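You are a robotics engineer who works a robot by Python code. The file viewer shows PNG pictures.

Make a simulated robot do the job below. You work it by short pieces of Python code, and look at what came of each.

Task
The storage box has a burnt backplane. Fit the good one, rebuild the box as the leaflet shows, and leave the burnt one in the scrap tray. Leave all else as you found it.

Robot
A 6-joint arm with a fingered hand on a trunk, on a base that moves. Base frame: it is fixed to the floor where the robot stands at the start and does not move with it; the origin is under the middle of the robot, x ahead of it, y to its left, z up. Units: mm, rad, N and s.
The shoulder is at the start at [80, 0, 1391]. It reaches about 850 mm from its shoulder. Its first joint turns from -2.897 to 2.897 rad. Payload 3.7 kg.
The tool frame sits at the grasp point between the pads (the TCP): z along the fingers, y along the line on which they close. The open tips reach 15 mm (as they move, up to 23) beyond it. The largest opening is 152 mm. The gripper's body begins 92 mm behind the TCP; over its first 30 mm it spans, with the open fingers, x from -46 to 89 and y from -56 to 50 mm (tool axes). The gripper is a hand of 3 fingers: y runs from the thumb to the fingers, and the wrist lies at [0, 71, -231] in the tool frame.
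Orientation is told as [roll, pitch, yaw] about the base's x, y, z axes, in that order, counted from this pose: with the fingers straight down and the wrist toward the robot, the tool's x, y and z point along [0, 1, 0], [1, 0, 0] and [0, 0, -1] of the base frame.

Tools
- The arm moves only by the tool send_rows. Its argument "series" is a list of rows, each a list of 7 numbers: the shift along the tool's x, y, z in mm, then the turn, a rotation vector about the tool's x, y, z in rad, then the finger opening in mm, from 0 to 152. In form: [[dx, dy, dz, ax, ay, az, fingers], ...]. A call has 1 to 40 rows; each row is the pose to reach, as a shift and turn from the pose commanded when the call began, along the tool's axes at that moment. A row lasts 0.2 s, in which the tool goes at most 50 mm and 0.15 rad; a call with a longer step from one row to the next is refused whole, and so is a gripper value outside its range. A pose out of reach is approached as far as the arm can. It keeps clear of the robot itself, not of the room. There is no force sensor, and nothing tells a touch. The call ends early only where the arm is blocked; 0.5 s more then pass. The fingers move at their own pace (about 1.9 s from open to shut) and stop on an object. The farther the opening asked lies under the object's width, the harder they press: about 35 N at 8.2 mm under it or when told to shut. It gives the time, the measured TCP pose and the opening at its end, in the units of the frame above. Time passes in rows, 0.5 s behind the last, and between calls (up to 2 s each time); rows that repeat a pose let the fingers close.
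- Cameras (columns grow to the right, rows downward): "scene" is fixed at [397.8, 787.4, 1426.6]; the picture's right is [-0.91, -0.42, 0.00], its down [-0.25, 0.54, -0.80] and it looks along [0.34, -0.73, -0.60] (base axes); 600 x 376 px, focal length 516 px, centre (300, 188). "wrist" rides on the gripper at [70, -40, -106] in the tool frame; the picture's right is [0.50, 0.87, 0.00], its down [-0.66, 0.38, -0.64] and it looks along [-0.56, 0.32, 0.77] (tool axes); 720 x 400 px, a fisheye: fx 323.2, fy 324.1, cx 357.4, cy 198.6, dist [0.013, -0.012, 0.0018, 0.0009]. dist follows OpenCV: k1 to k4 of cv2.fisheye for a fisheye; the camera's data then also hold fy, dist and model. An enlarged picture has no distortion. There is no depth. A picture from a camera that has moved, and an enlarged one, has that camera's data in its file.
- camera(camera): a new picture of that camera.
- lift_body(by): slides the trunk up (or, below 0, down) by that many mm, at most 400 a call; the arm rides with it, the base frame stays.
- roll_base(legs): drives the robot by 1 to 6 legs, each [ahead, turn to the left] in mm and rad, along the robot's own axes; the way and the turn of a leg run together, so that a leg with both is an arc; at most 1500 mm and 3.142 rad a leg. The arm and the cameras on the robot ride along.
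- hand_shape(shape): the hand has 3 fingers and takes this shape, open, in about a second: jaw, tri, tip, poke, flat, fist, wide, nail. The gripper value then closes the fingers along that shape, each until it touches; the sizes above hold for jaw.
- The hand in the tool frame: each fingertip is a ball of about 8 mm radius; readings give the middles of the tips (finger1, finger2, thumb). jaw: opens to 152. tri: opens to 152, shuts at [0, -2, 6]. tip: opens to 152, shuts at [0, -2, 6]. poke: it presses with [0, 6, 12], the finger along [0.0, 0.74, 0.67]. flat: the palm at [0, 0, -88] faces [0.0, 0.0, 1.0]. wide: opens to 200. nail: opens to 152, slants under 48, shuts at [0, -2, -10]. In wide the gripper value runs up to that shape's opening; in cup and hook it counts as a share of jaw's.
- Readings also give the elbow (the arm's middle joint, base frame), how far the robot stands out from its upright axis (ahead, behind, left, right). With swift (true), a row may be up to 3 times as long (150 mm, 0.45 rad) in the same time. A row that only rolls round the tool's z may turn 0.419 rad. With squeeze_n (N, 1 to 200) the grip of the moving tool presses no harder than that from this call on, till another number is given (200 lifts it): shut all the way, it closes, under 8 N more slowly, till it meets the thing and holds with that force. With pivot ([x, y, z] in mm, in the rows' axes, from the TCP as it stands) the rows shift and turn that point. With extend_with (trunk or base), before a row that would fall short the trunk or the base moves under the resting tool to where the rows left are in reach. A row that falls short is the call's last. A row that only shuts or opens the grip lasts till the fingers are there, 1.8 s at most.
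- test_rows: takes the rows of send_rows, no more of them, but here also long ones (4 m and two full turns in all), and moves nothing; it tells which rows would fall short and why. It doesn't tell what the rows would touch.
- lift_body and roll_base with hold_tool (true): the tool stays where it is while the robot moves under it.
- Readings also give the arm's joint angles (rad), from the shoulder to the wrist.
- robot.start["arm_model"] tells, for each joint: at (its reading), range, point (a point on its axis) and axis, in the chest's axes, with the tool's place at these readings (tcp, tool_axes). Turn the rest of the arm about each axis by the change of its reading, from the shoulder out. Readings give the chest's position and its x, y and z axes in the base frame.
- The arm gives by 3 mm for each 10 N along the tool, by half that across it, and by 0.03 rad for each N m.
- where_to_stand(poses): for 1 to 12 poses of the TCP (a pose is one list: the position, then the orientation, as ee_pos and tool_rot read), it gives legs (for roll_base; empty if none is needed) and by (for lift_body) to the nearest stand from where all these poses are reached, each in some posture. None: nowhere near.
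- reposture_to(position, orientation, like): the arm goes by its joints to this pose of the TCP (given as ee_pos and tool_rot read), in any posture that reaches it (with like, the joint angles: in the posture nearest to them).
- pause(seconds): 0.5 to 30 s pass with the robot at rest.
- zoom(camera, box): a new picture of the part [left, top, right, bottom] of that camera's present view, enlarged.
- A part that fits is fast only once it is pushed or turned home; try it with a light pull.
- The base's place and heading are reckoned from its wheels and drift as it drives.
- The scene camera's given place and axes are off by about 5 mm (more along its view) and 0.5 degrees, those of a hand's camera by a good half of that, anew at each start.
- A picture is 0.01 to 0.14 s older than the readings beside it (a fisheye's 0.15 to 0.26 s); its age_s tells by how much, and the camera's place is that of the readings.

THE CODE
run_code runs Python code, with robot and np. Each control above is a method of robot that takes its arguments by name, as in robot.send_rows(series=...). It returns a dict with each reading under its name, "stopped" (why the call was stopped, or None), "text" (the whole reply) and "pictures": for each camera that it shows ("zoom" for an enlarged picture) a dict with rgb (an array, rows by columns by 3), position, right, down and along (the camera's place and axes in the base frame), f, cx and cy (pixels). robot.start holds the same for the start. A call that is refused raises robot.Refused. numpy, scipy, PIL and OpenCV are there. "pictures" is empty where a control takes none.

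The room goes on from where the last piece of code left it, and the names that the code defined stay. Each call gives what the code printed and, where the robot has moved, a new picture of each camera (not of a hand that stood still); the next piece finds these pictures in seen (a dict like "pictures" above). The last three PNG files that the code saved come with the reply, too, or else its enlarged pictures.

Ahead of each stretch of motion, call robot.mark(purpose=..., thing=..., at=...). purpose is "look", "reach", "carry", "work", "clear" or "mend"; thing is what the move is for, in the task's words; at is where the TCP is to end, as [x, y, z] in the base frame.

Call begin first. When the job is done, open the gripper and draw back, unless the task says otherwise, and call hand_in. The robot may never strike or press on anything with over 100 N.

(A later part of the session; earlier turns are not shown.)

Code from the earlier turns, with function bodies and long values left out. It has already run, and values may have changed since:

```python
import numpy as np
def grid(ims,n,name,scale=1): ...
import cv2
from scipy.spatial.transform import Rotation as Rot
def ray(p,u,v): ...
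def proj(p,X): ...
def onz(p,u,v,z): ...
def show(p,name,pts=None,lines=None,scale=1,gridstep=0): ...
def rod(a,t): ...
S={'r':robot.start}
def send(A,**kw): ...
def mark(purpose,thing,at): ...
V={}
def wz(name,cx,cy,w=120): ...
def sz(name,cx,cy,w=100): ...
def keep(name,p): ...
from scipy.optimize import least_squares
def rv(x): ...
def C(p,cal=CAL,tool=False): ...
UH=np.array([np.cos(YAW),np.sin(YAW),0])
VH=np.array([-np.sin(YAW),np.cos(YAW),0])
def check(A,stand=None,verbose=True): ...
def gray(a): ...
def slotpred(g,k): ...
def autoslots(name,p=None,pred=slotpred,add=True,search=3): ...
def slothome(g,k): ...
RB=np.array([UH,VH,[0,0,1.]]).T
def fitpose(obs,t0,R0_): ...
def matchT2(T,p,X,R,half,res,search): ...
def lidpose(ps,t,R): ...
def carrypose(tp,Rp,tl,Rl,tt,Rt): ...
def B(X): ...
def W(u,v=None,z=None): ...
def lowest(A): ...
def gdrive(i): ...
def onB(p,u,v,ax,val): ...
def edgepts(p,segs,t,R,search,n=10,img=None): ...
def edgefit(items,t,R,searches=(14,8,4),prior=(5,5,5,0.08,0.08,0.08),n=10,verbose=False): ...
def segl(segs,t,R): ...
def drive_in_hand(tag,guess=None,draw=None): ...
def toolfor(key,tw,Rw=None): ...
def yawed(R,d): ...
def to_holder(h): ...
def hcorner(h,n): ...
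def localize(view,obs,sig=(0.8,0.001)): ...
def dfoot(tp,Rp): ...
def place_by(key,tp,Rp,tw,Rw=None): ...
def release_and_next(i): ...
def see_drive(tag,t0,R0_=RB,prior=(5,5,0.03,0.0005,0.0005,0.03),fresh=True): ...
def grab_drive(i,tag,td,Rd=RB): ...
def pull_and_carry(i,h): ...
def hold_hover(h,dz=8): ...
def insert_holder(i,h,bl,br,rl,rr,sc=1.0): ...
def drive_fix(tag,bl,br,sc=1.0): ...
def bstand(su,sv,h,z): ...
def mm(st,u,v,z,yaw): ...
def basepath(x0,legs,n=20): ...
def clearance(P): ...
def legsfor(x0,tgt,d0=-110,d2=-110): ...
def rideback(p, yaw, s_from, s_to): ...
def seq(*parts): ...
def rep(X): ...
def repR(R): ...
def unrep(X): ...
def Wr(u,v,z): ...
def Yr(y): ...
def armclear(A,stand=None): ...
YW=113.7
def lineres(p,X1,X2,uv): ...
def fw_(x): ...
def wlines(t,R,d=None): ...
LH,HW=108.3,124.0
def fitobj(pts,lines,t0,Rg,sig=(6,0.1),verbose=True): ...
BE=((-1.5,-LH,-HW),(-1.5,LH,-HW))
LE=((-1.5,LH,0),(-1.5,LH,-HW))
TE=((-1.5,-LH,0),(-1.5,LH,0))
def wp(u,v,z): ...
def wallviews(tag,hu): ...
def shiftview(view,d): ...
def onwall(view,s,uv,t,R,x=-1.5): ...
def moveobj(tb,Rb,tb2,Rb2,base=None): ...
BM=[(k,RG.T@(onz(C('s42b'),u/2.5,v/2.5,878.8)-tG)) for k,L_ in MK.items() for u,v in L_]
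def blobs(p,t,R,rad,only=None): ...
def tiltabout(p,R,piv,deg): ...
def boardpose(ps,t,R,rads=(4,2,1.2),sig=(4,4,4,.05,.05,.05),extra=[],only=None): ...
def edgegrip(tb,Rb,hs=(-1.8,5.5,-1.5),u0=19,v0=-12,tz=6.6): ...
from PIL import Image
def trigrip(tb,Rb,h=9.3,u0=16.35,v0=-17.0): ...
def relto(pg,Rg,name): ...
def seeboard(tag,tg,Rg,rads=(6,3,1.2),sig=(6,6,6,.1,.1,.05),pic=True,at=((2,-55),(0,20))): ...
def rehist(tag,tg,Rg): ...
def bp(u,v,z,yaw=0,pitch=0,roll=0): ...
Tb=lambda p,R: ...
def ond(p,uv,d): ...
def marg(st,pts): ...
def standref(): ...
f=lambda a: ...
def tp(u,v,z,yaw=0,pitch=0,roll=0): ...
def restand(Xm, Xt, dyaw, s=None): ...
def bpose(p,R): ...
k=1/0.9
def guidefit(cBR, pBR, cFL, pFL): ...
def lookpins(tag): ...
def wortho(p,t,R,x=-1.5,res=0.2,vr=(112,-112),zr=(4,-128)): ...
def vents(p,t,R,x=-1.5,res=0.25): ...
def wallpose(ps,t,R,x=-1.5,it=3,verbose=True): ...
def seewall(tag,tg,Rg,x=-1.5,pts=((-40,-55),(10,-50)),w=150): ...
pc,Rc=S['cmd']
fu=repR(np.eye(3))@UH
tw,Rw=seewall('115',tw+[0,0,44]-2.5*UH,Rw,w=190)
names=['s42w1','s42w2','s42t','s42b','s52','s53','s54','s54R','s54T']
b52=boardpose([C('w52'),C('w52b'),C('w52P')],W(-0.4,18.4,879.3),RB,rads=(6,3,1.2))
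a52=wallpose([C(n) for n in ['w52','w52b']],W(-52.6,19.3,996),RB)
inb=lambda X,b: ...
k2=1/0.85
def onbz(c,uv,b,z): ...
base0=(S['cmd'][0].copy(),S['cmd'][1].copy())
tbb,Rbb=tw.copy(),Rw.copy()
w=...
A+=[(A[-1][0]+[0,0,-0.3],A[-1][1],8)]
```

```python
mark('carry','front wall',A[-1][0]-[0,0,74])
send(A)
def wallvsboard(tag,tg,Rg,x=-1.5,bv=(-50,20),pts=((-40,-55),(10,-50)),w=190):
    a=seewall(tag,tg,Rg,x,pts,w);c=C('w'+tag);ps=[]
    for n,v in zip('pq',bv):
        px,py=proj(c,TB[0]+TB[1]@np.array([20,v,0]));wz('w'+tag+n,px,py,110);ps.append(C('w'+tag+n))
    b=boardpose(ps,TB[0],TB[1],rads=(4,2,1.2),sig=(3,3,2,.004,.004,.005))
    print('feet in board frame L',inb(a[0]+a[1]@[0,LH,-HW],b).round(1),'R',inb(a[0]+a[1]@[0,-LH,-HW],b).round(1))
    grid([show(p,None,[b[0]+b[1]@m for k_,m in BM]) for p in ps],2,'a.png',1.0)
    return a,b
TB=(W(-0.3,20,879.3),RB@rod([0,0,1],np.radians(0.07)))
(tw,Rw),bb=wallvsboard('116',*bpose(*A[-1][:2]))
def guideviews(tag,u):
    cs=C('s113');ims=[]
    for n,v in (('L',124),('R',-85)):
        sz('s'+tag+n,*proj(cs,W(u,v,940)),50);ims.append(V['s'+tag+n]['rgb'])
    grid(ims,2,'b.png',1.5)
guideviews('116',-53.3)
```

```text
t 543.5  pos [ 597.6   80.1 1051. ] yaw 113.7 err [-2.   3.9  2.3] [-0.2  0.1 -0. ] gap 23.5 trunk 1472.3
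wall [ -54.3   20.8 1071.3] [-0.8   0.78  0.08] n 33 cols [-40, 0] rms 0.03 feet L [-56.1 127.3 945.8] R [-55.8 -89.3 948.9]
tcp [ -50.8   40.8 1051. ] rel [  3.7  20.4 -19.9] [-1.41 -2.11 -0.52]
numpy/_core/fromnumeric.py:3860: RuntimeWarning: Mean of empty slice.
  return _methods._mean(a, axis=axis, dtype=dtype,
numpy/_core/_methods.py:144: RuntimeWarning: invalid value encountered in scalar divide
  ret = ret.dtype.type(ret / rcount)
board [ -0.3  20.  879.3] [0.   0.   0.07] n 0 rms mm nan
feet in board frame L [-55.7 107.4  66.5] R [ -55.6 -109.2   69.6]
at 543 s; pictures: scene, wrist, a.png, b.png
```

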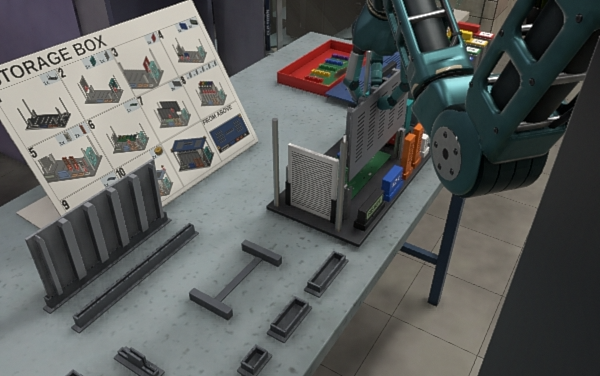

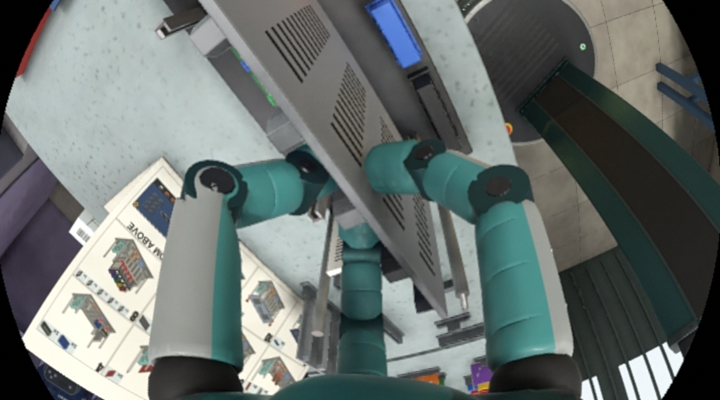

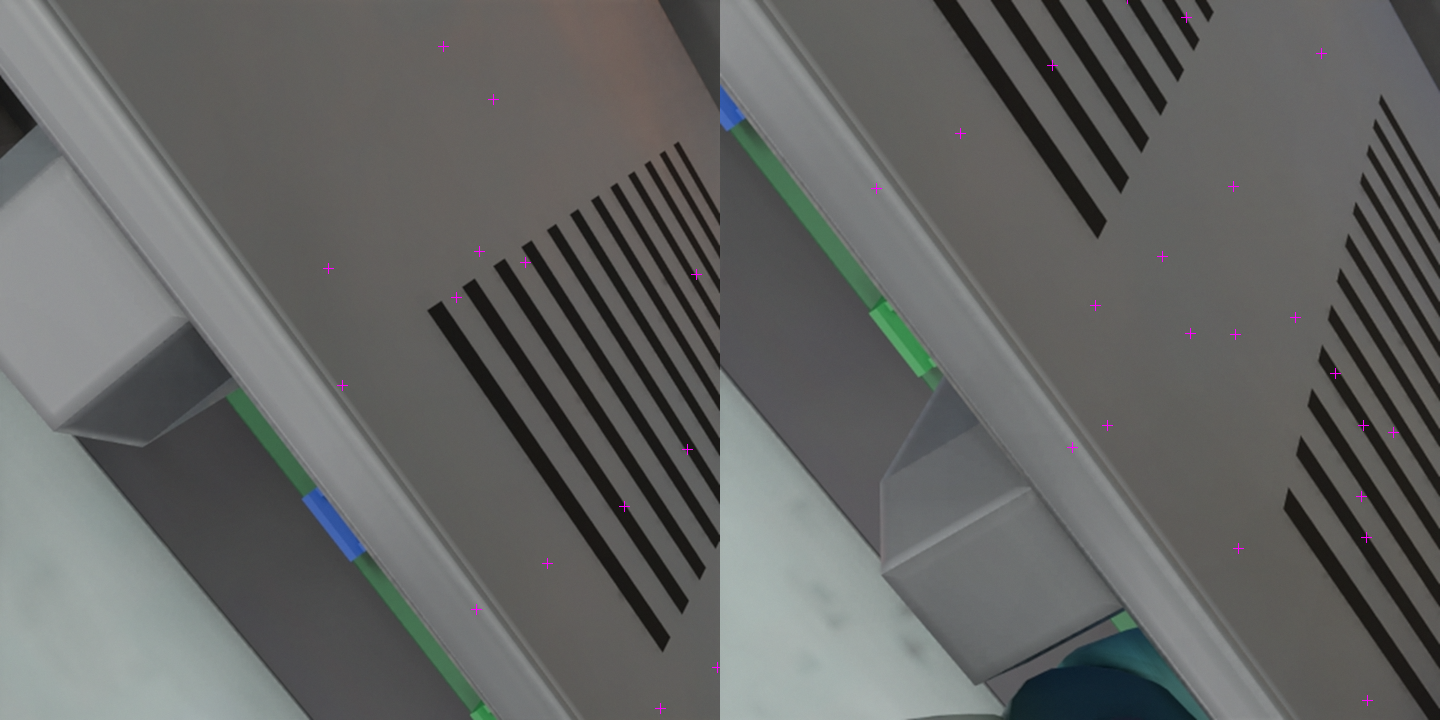

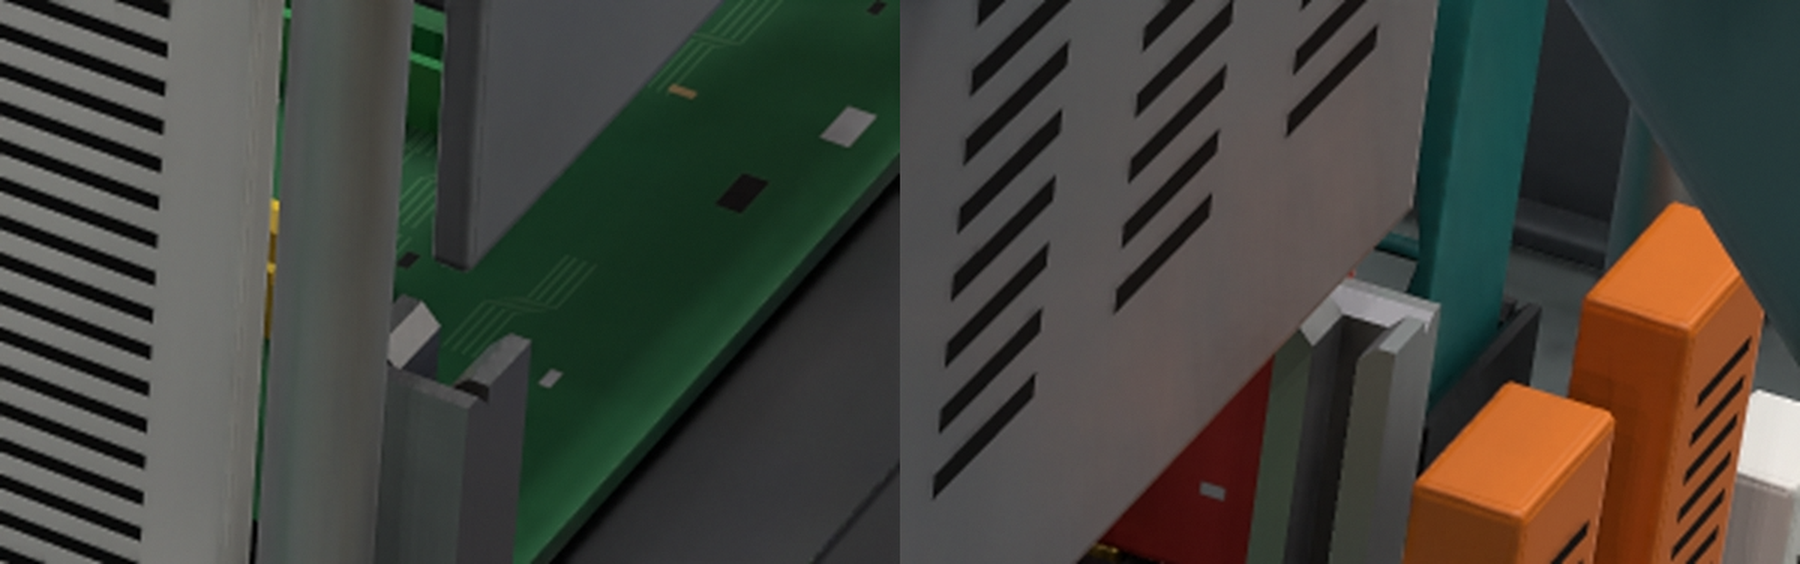

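```python
k3=1/1.5
cL,cR=C('s116L'),C('s116R')
print('FL top',[B(onz(cL,x*k3,y*k3,935.5))[:2].round(1).tolist() for x,y in [(405,295),(422,301),(510,334),(530,341),(470,405)]])
print('FR top',[B(onz(cR,(x-900)*k3,y*k3,935.5))[:2].round(1).tolist() for x,y in [(1346,277),(1441,305),(1300,326),(1379,345),(1396,352)]])
print('wall L',[onB(cL,x*k3,y*k3,1,127.5).round(1).tolist() for x,y in [(435,262),(468,270)]],'wall R',onB(cR,(1413-900)*k3,208*k3,1,-89.1).round(1))
sz('s116w',*proj(C('s113'),W(-54,19,1005)),110)
wallpose([C('s116w')],tw,Rw);wallpose([C('s116w'),cR],tw,Rw)
c=C('w116')
wz('w116bat',*proj(c,W(-90,30,905)),110);wz('w116g',*proj(c,W(55,-86,930)),70);wz('w116s',*proj(c,W(-60.5,161.6,1045)),60)
Image.fromarray(np.hstack([V['w116bat']['rgb'],V['w52']['rgb'],V['w116g']['rgb']])).resize((1944,648)).save('a.png')
```

```text
FL top [[-48.1, 122.3], [-49.9, 122.2], [-58.8, 122.4], [-60.8, 122.3], [-60.8, 133.6]]
FR top [[-49.8, -93.2], [-60.5, -93.2], [-49.9, -81.1], [-58.4, -82.0], [-60.4, -81.6]]
wall L [[-53.4, 127.5, 944.4], [-56.6, 127.5, 944.8]] wall R [-57.4 -89.1 948. ]
wall [ -54.1   19.7 1069.8] [-0.83  0.63 -0.11] n 37 cols [-80, -40, 0, 40, 80] rms 0.02 feet L [-55.3 126.2 944.3] R [-55.7 -90.4 947.4]
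wall [ -54.1   19.8 1069.9] [-0.82  0.62 -0.11] n 46 cols [-80, -40, 0, 40, 80] rms 0.02 feet L [-55.3 126.3 944.3] R [-55.7 -90.3 947.4]
at 543 s; pictures: a.png
```

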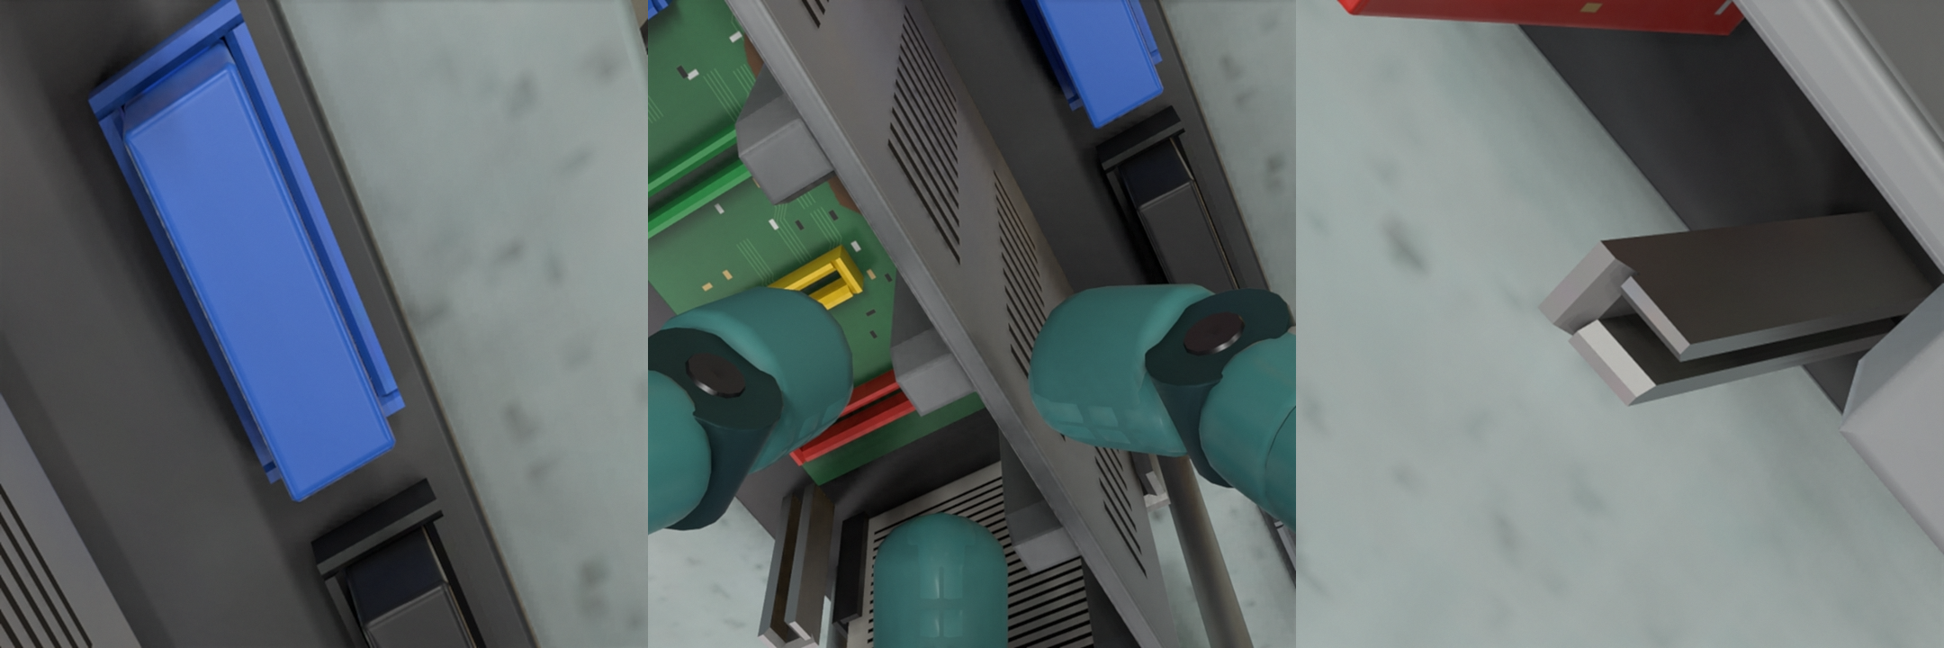

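```python
print('bat now',[B(onz(C('w116bat'),x*k,y*k,911))[:2].round(1).tolist() for x,y in [(298,502),(396,444)]],'disp',[B(onz(C('w116bat'),x*k,y*k,880))[:2].round(1).tolist() for x,y in [(312,542),(428,479)]])
print('bat w52',[B(onz(C('w52'),(x-648)*k,y*k,911))[:2].round(1).tolist() for x,y in [(1098,128),(1163,93)]],'disp',[B(onz(C('w52'),(x-648)*k,y*k,880))[:2].round(1).tolist() for x,y in [(1096,147),(1176,107)]])
print('BR now',[B(onz(C('w116g'),(x-1296)*k,y*k,935.5))[:2].round(1).tolist() for x,y in [(1692,343),(1630,405),(1601,241),(1539,308)]])
print('BR w52',[B(onz(C('w52R'),x*k2,(y-612)*k2,935.5))[:2].round(1).tolist() for x,y in [(262,985),(212,1036),(177,899),(124,953)]])
print('w52 wall at guide top',B(a52[0]+a52[1]@[0,0,-61]).round(1))
```

```text
bat now [[-80.8, 46.6], [-96.1, 46.2]] disp [[-78.6, 62.7], [-98.8, 62.8]]
bat w52 [[-81.9, 47.4], [-96.6, 47.6]] disp [[-79.1, 63.1], [-99.8, 64.0]]
BR now [[47.0, -82.9], [59.9, -82.8], [47.4, -94.9], [60.3, -94.7]]
BR w52 [[45.1, -82.6], [57.9, -82.6], [45.4, -94.5], [58.5, -94.8]]
w52 wall at guide top [-54.8  19.  936.1]
at 543 s; pictures: none, as the robot has not moved
```

```python
def wfoot(u,v,z,yaw=0,pitch=0,roll=0):
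    R_=RB@rod([0,0,1],np.radians(yaw))@rod([0,1,0],np.radians(pitch))@rod([1,0,0],np.radians(roll))
    return moveobj(tbb,Rbb,W(u,v,z)+R_@np.array([0,0,HW]),R_,base0)
base0=(S['cmd'][0].copy(),S['cmd'][1].copy());tbb,Rbb=tw.copy(),Rw.copy()
p1,R1=wfoot(-54.1,19.5,940,0.1,0.4,0)
A=seq(('p',[(p1+[0,0,0.3],R1)],dict(v=4)),('p',[(p1,R1)]));send(A)
def scenewall(tag,tg,Rg,x=-1.5):
    sz('s'+tag+'w',*proj(C('s113'),tg+Rg@np.array([0,0,-65])),110);return wallpose([C('s'+tag+'w')],tg,Rg,x)
tw,Rw=seewall('117',*bpose(p1,R1),w=190);ts,Rs=scenewall('117',tw,Rw);guideviews('117',-53.3)
```

```text
t 544.8  pos [ 600.1   78.3 1044.5] yaw 113.6 err [-0.6  3.1  2.9] [-0.3 -0.  -0.2] gap 23.4 trunk 1472.3
wall [ -51.7   19.2 1064.3] [-0.02  0.15 -0.02] n 33 cols [-40, 0] rms 0.06 feet L [-52.  127.4 940.2] R [-52.1 -89.2 940.3]
tcp [ -48.    39.5 1044.2] rel [  3.8  20.3 -20. ] [-1.42 -2.03 -0.5 ]
wall [ -50.9   15.7 1062. ] [0.01 0.34 0.01] n 39 cols [-80, -40, 0, 40, 80] rms 11.27 feet L [-51.6 124.  938. ] R [-51.6 -92.6 938. ]
at 545 s; pictures: scene, wrist, b.png
```

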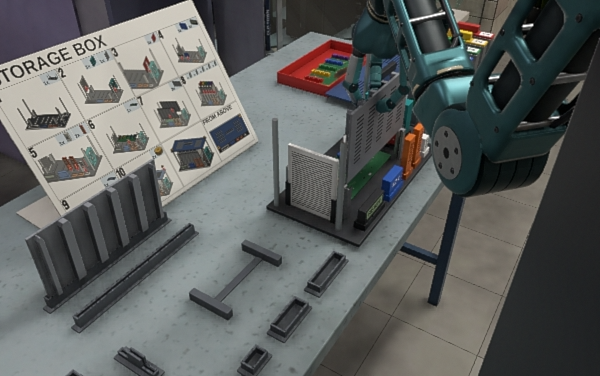

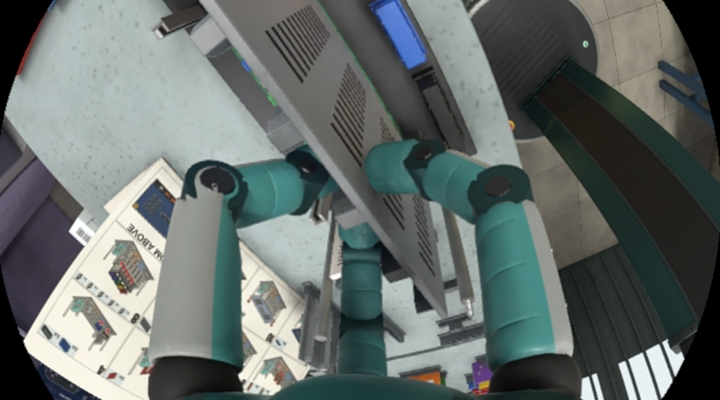

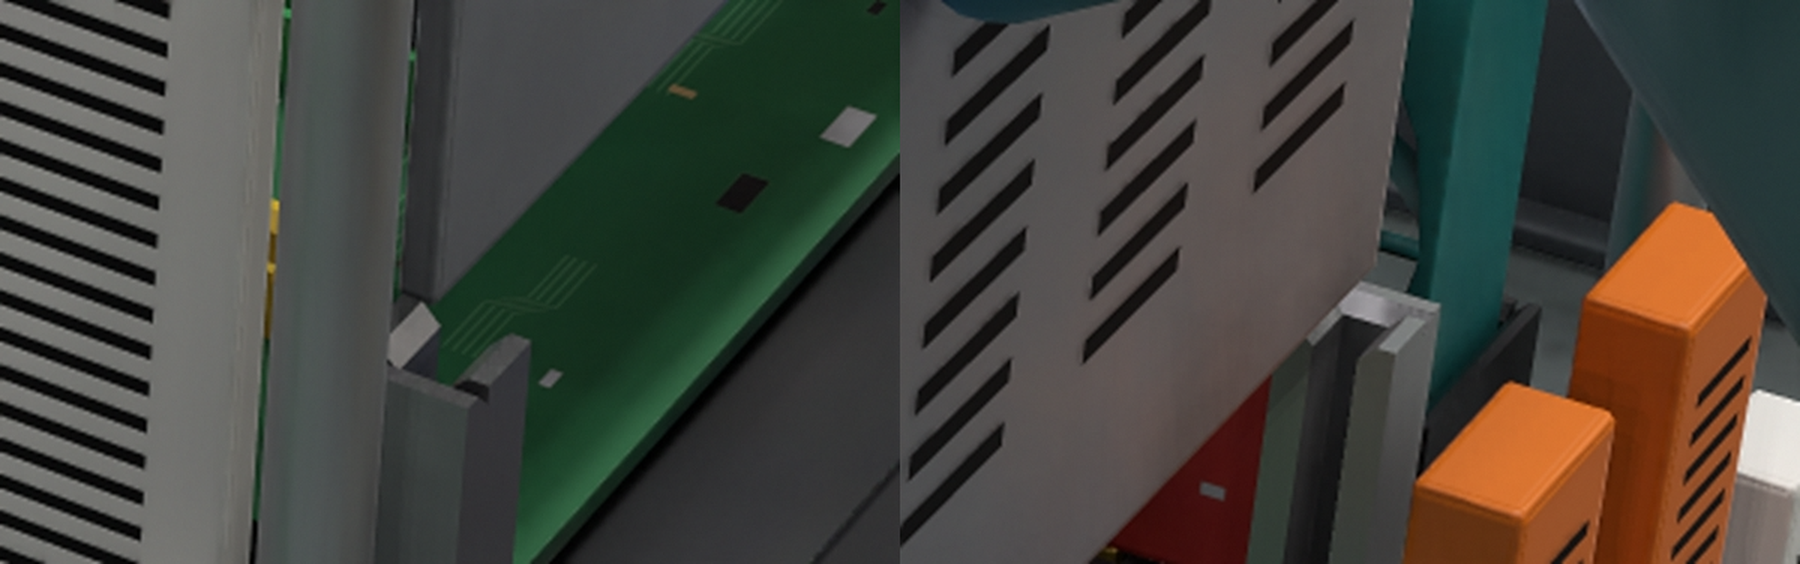

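```python
for dv in (-2,0,2):
    ts,Rs=wallpose([C('s117w')],W(-51.8,18+dv,1063),RB)
wz('w117bat',*proj(C('w117'),W(-90,30,905)),110);wz('w117g',*proj(C('w117'),W(55,-86,930)),70)
def tmatch(ref,new,uv,z,half=28,srch=60):
    # track a point lying at height z from picture ref to picture new (same tool orientation), via level patches
    pr,pn=C(ref),C(new);X=onz(pr,*uv,z)
    def pat(p,h,res=0.12):
        g=np.arange(-h,h+1)*res;UU,VV=np.meshgrid(g,g);Q=X+np.stack([UU.ravel(),VV.ravel(),0*UU.ravel()],1)@RB.T
        q=proj(p,Q).astype(np.float32)-0.5;return cv2.remap(p['rgb'],q[:,0].reshape(UU.shape),q[:,1].reshape(UU.shape),cv2.INTER_LINEAR)
    m=cv2.matchTemplate(pat(pn,half+srch),pat(pr,half),cv2.TM_CCOEFF_NORMED);j,i=np.unravel_index(m.argmax(),m.shape)
    return np.array([(i-srch)*0.12,(j-srch)*0.12]).round(2),round(float(m.max()),2)
print([tmatch('w116bat','w117bat',(x*k,y*k),z) for x,y,z in [(298,502,911),(396,444,911),(128,137,911)]],[tmatch('w116g','w117g',((x-1296)*k,y*k),935.5) for x,y in [(1630,405),(1539,308)]])
```

```text
wall [ -50.8   15.6 1061.9] [0.   0.37 0.02] n 38 cols [-80, -40, 0, 40, 80] rms 11.42 feet L [-51.6 123.9 937.9] R [-51.6 -92.7 937.9]
wall [ -50.8   15.5 1061.9] [0.   0.37 0.02] n 38 cols [-80, -40, 0, 40, 80] rms 11.42 feet L [-51.6 123.8 937.9] R [-51.5 -92.8 937.9]
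wall [ -50.8   15.5 1061.9] [0.   0.37 0.02] n 38 cols [-80, -40, 0, 40, 80] rms 11.42 feet L [-51.6 123.8 937.9] R [-51.6 -92.8 937.9]
[(array([0.6 , 0.72]), 1.0), (array([0.72, 0.72]), 1.0), (array([0.6 , 0.72]), 0.98)] [(array([0.  , 0.72]), 0.98), (array([0.  , 0.72]), 0.99)]
at 545 s; pictures: 901_zoom.png, 902_zoom.png
```

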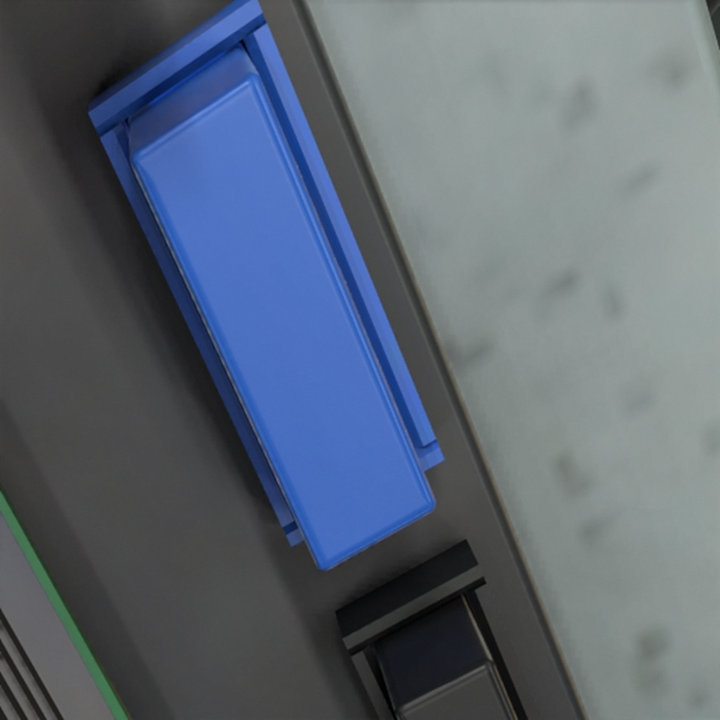

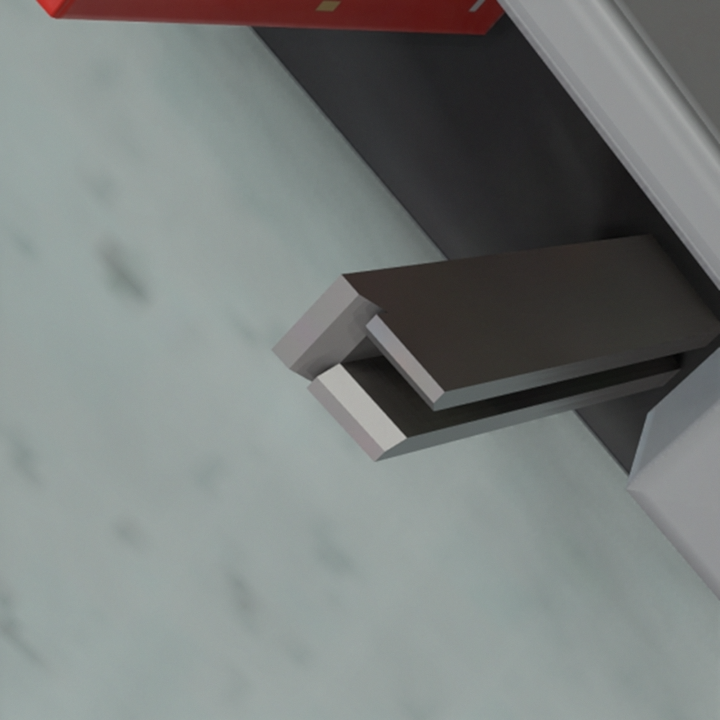

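```python
def wallpose(ps,t,R,x=-1.5,it=3,verbose=True):
    for k_ in range(it):
        ob_=[(p,m,uv) for p in ps for m,uv in vents(p,t,R,x)];t0,Rg=t.copy(),R.copy()
        if len(ob_)<6: print('few vents',len(ob_));return t,R
        def f(y):
            tt,RR=t0+y[:3],rv(y[3:])@Rg
            return np.concatenate([(proj(p,tt+RR@m)-uv)*((tt+RR@m-p['position'])@p['along'])/p['f']/0.15 for p,m,uv in ob_]+[y/np.array([8,8,8,.1,.1,.1])])
        for j in range(2):
            s=least_squares(f,np.zeros(6),x_scale=[1,1,1,.01,.01,.01],loss='soft_l1');e=np.linalg.norm(s.fun[:-6].reshape(-1,2),axis=1)*0.15
            if j==0: ob_=[o for o,d in zip(ob_,e) if d<max(0.8,3*np.median(e))]
        t,R=t0+s.x[:3],rv(s.x[3:])@Rg
    if verbose: print('wall',B(t).round(1),np.degrees(Rot.from_matrix(RB.T@R).as_rotvec()).round(2),'n',len(ob_),'cols',sorted({int(m[1]) for p,m,uv in ob_}),'rms %.2f'%(0.15*np.sqrt(np.mean(s.fun[:-6]**2))),'feet L',B(t+R@[0,LH,-HW]).round(1),'R',B(t+R@[0,-LH,-HW]).round(1))
    return t,R
ts,Rs=wallpose([C('s117w'),C('s117R')],tw,Rw)
fs=B(ts+Rs@[0,0,-HW]);print(fs)
du=0.5*((-53.9-fs[0])+(-54.1+52.65));dv=0.5*((19.3-fs[1])+(19.5-18.4));print(du,dv)
if abs(du)<3 and abs(dv)<2.5:
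    pc,Rc=S['cmd'];d=repR(np.eye(3))@(du*UH+dv*VH)
    send([(pc+d*0.7+[0,0,-0.5],Rc,8),(pc+d+[0,0,-1.5],Rc,8),(pc+d+[0,0,-2.7],Rc,8),(pc+d+[0,0,-3],Rc,8)])
    tw,Rw=seewall('118',tw+d+[0,0,-3],Rw,w=190);ts,Rs=scenewall('118',tw,Rw);guideviews('118',-53.3)
```

```text
wall [ -51.9   17.2 1063. ] [-0.07  0.07 -0.12] n 40 cols [-80, -40, 0, 40, 80] rms 0.05 feet L [-51.8 125.4 938.9] R [-52.3 -91.2 939.1]
[-52.07  17.07 938.99]
-1.63828788512442 1.6658597393045476
t 546.1  pos [ 598.6   80.7 1042.2] yaw 113.6 err [-0.6  3.7  3.6] [-0.3 -0.  -0.2] gap 23.3 trunk 1472.3
wall [ -54.    20.8 1062.1] [ 0.03 -0.36 -0.02] n 33 cols [-40, 0] rms 0.05 feet L [-53.2 129.2 938.2] R [-53.3 -87.4 938.1]
tcp [ -50.    41.3 1042. ] rel [  3.9  20.5 -20.2] [-1.53 -1.53 -0.48]
wall [ -54.4   18.7 1060. ] [-0.09 -0.4  -0.15] n 34 cols [-40, 0, 40, 80] rms 0.10 feet L [-53.3 126.8 935.8] R [-53.8 -89.8 936.1]
at 546 s; pictures: scene, wrist, b.png
```

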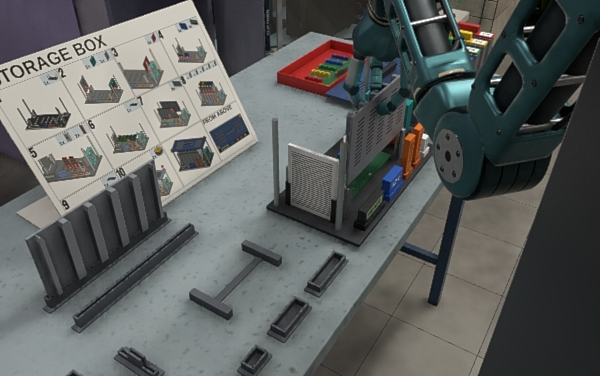

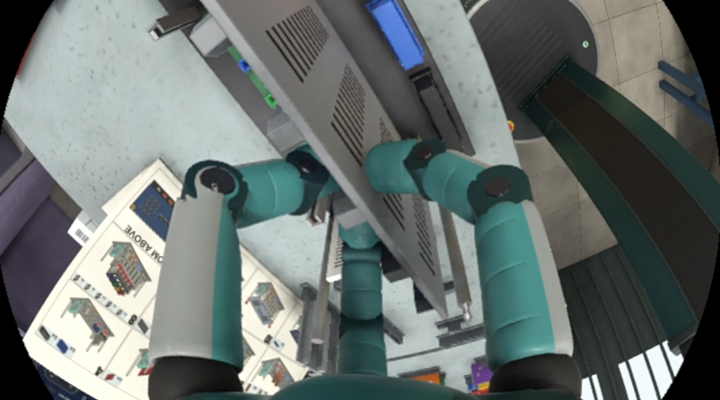

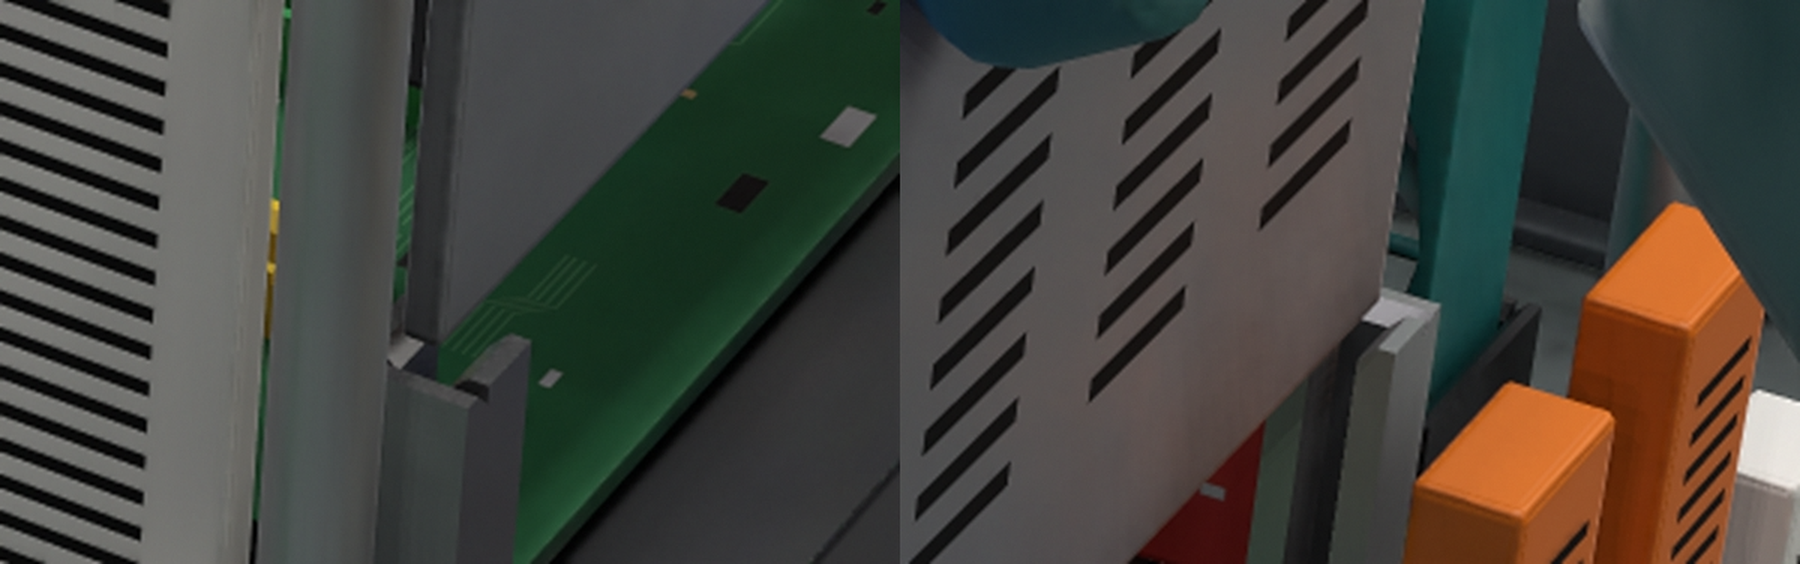

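```python
pc,Rc=S['cmd'];d=repR(np.eye(3))@(-0.6*UH-0.6*VH)
send([(pc+d*0.8+[0,0,-1],Rc,8),(pc+d+[0,0,-3],Rc,8),(pc+d+[0,0,-5.5],Rc,8),(pc+d+[0,0,-7.7],Rc,8),(pc+d+[0,0,-8],Rc,8)])
tw,Rw=seewall('119',tw+d+[0,0,-8],Rw,w=190);ts,Rs=scenewall('119',tw-VH*1.5-[0,0,1.5],Rw);guideviews('119',-53.3)
```

```text
t 547.6  pos [ 595.    80.9 1033.2] yaw 113.7 err [-3.5  4.4  2.6] [-0.3 -0.1 -0. ] gap 23.3 trunk 1472.3
wall [ -57.    20.5 1053.1] [-0.19 -0.59  0.24] n 33 cols [-40, 0] rms 0.05 feet L [-56.2 128.4 928.8] R [-55.3 -88.2 929.5]
tcp [ -53.    40.9 1033.1] rel [  3.9  20.4 -20. ] [-1.28 -1.26 -0.63]
wall [ -55.7   18.4 1051.4] [-0.29 -0.75  0.03] n 34 cols [-40, 0, 40, 80] rms 0.05 feet L [-54.2 126.1 926.8] R [-54.1 -90.5 927.9]
at 548 s; pictures: scene, wrist, b.png
```

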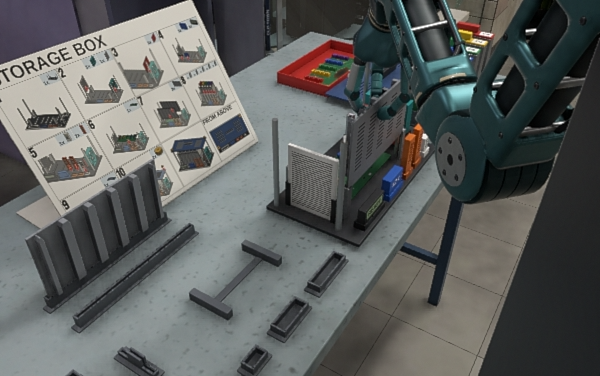

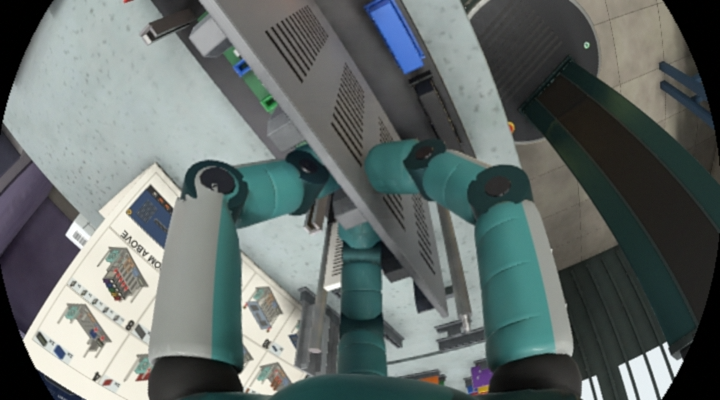

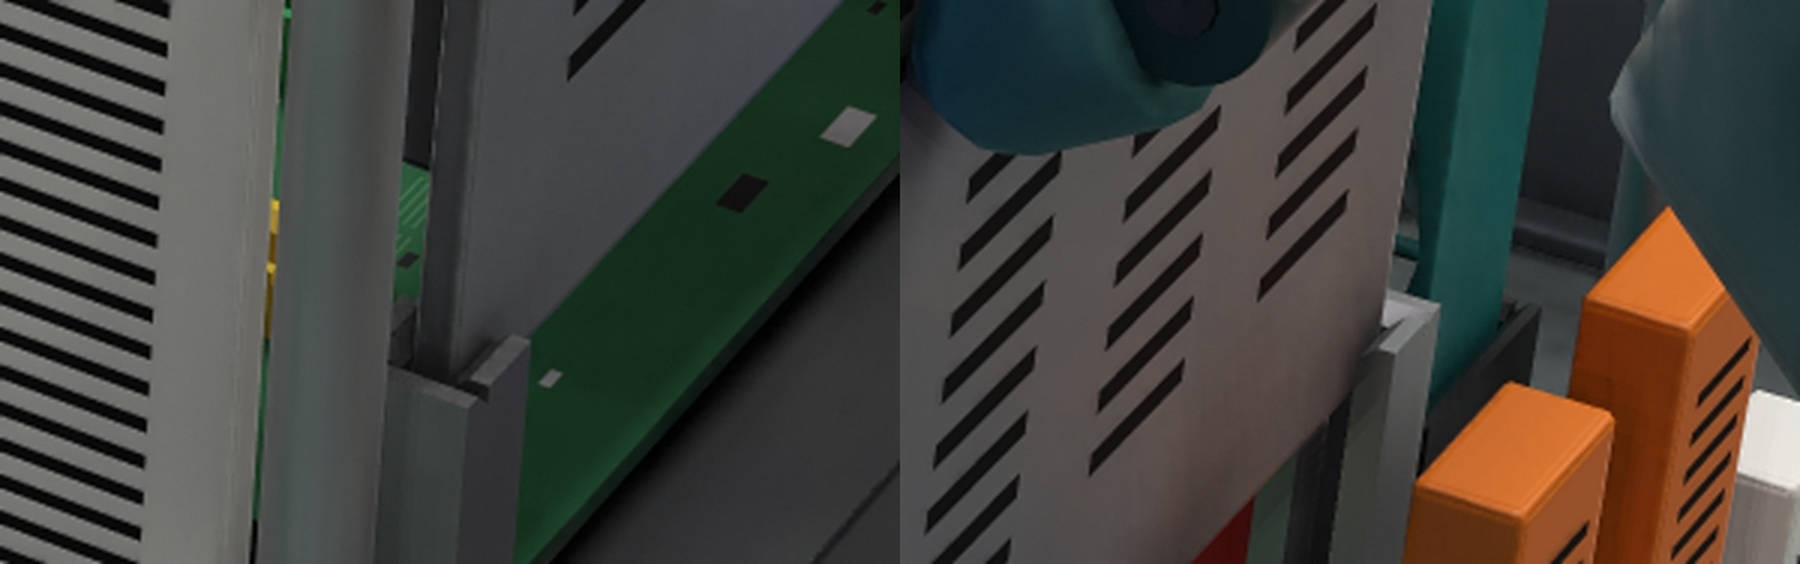

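```python
pc,Rc=S['cmd'];d=repR(np.eye(3))@(1.8*UH)
send([(pc+d*f_+[0,0,-z],Rc,8) for f_,z in ((0.5,3),(0.9,9),(1,17),(1,26),(1,35),(1,43),(1,49),(1,53),(1,56),(1,57.2),(1,57.5))])
tw,Rw=seewall('120',tw+d+[0,0,-56],RB,w=190);ts,Rs=scenewall('120',tw-VH*1.5-[0,0,1.5],Rw)
Image.fromarray(V['s120w']['rgb']).resize((1200,752)).save('b.png')
```

```text
t 550.3  pos [597.3  79.8 977.5] yaw 113.7 err [-3.   3.5  4.4] [-0.3 -0.2 -0. ] gap 23.4 trunk 1472.4
wall [-55.   20.1 997.4] [0.03 0.   0.11] n 33 cols [-40, 0] rms 0.05 feet L [-55.3 128.4 873.4] R [-54.8 -88.2 873.3]
tcp [-51.3  40.5 977.1] rel [  3.8  20.4 -20.3] [-1.45 -1.98 -0.52]
wall [-53.7  18.2 995.1] [-0.12 -0.06 -0.1 ] n 31 cols [-40, 0, 40, 80] rms 0.03 feet L [-53.4 126.2 870.9] R [-53.8 -90.4 871.4]
at 550 s; pictures: scene, wrist, b.png
```

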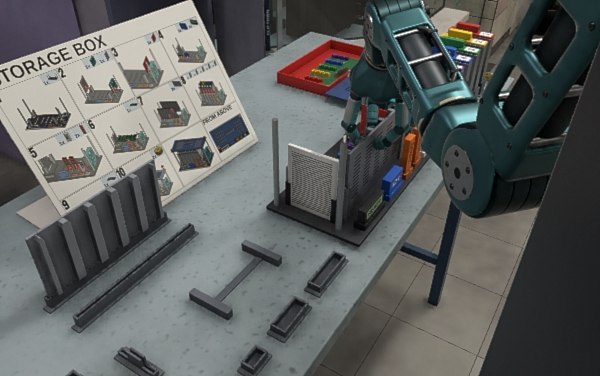

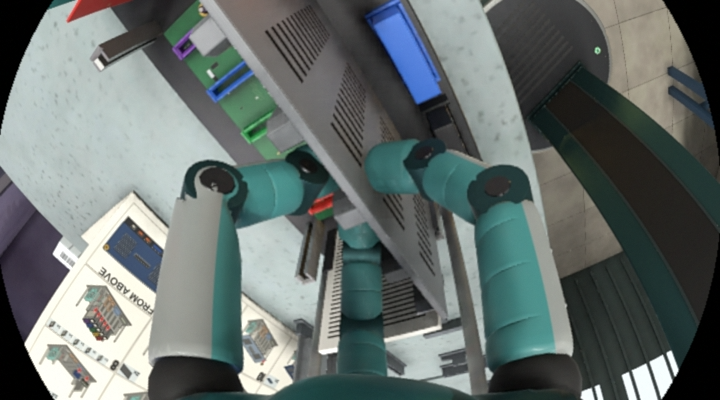

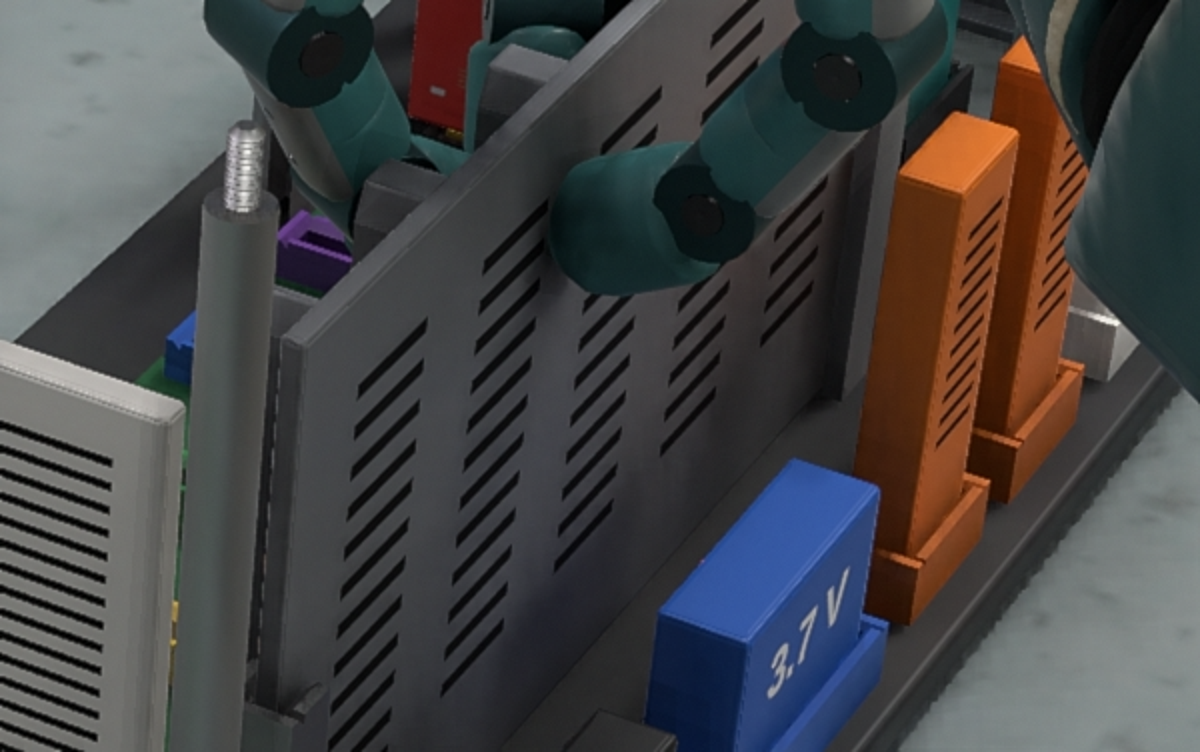

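```python
wallpose([C('s52')],W(-52.3,18.5,995.5),RB@rod([0,1,0],0.018));wallpose([C('s53')],W(-52.3,18.5,995.5),RB@rod([0,1,0],0.018))
pc,Rc=S['cmd']
mark('work','front wall',pc-[0,0,2.5])
send([(pc-[0,0,1.5],Rc,8),(pc-[0,0,2.5],Rc,8)])
pc,Rc=S['cmd'];d=repR(np.eye(3))@UH
p1=Wr(203,399.6,1014)
mark('clear','front wall',pc+[0,0,50])
send([(pc+[0,0,1],Rc,18),(pc+[0,0,3]+d,Rc,30),(pc+[0,0,10]+2*d,Rc,32),(pc+[0,0,28]+2*d,Rc,32),(pc+[0,0,47]+3*d,Rc,32)])
ts,Rs=scenewall('121',ts,Rs)
mark('reach','back wall',p1)
A=seq(('p',[(Wr(20,45,1055),Yr(YW),34),(Wr(135,150,1065),None,34),(Wr(195,360,1045),None,34),(p1+[0,0,0.4],None,34)],dict(v=42,blend=0.9)),('p',[(p1,None)]))
ok=check(A);print(armclear(A));print([B(unrep(p)).round().tolist() for p,R,g in A])
if ok:
    send(A);print(S['r']['fingertips'])
    keep('w122',robot.camera(camera='wrist')['pictures']['wrist'])
    wz('w122a',350,70,150);wz('w122b',370,160,200)
    t_=W(199.5,399.6,988)
    grid([show(C(n),None,None,segl([BE,LE,TE],t_,RB)) for n in ('w122a','w122b')],2,'a.png',1.2)
```

```text
wall [-23.4 -52.8 967.1] [ 7.56  4.19 -1.96] n 13 cols [-80, 40] rms 0.08 feet L [-27.9  71.  858.6] R [ -36.4 -143.6  830.4]
wall [-52.   16.5 994.9] [0.03 0.96 0.02] n 24 cols [-40, 0, 40, 80] rms 0.03 feet L [-54.1 124.9 871. ] R [-54.  -91.7 870.9]
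t 551.2  pos [597.6  79.7 977.4] yaw 113.7 err [-2.7  3.4  6.8] [-0.4 -0.2 -0. ] gap 23.4 trunk 1473.1
t 552.7  pos [ 600.6   79.  1020.6] yaw 113.7 err [-2.7  3.   3. ] [-0.3  0.2 -0. ] gap 32.5 trunk 1474.0
wall [-52.5  18.3 995.4] [-0.1   0.9   0.04] n 51 cols [-80, -40, 0, 40, 80] rms 0.03 feet L [-54.5 126.4 871.3] R [-54.4 -90.2 871.6]
rows 15 min margin 0.19 at 0 max joint step 0.15
(187, 0, (-60.5, 161.6, 1050), [-258.0, 261.0, 1158.0])
[[-29.0, 39.0, 1027.0], [1.0, 44.0, 1043.0], [33.0, 59.0, 1055.0], [64.0, 85.0, 1059.0], [94.0, 112.0, 1061.0], [122.0, 141.0, 1063.0], [141.0, 175.0, 1062.0], [153.0, 213.0, 1059.0], [164.0, 252.0, 1055.0], [175.0, 291.0, 1052.0], [186.0, 330.0, 1047.0], [196.0, 367.0, 1036.0], [201.0, 390.0, 1022.0], [203.0, 400.0, 1014.0], [203.0, 400.0, 1014.0]]
t 556.2  pos [ 885.4  413.7 1016.4] yaw 114.0 err [-1.4  2.7  2.4] [-0.2  0.2 -0.2] gap 33.6 trunk 1474.0
[[22.1, 13.6, 5.6], [-21.3, 11.9, 5.9], [0.4, -24.9, 6.3]]
at 556 s; pictures: scene, wrist, a.png
```

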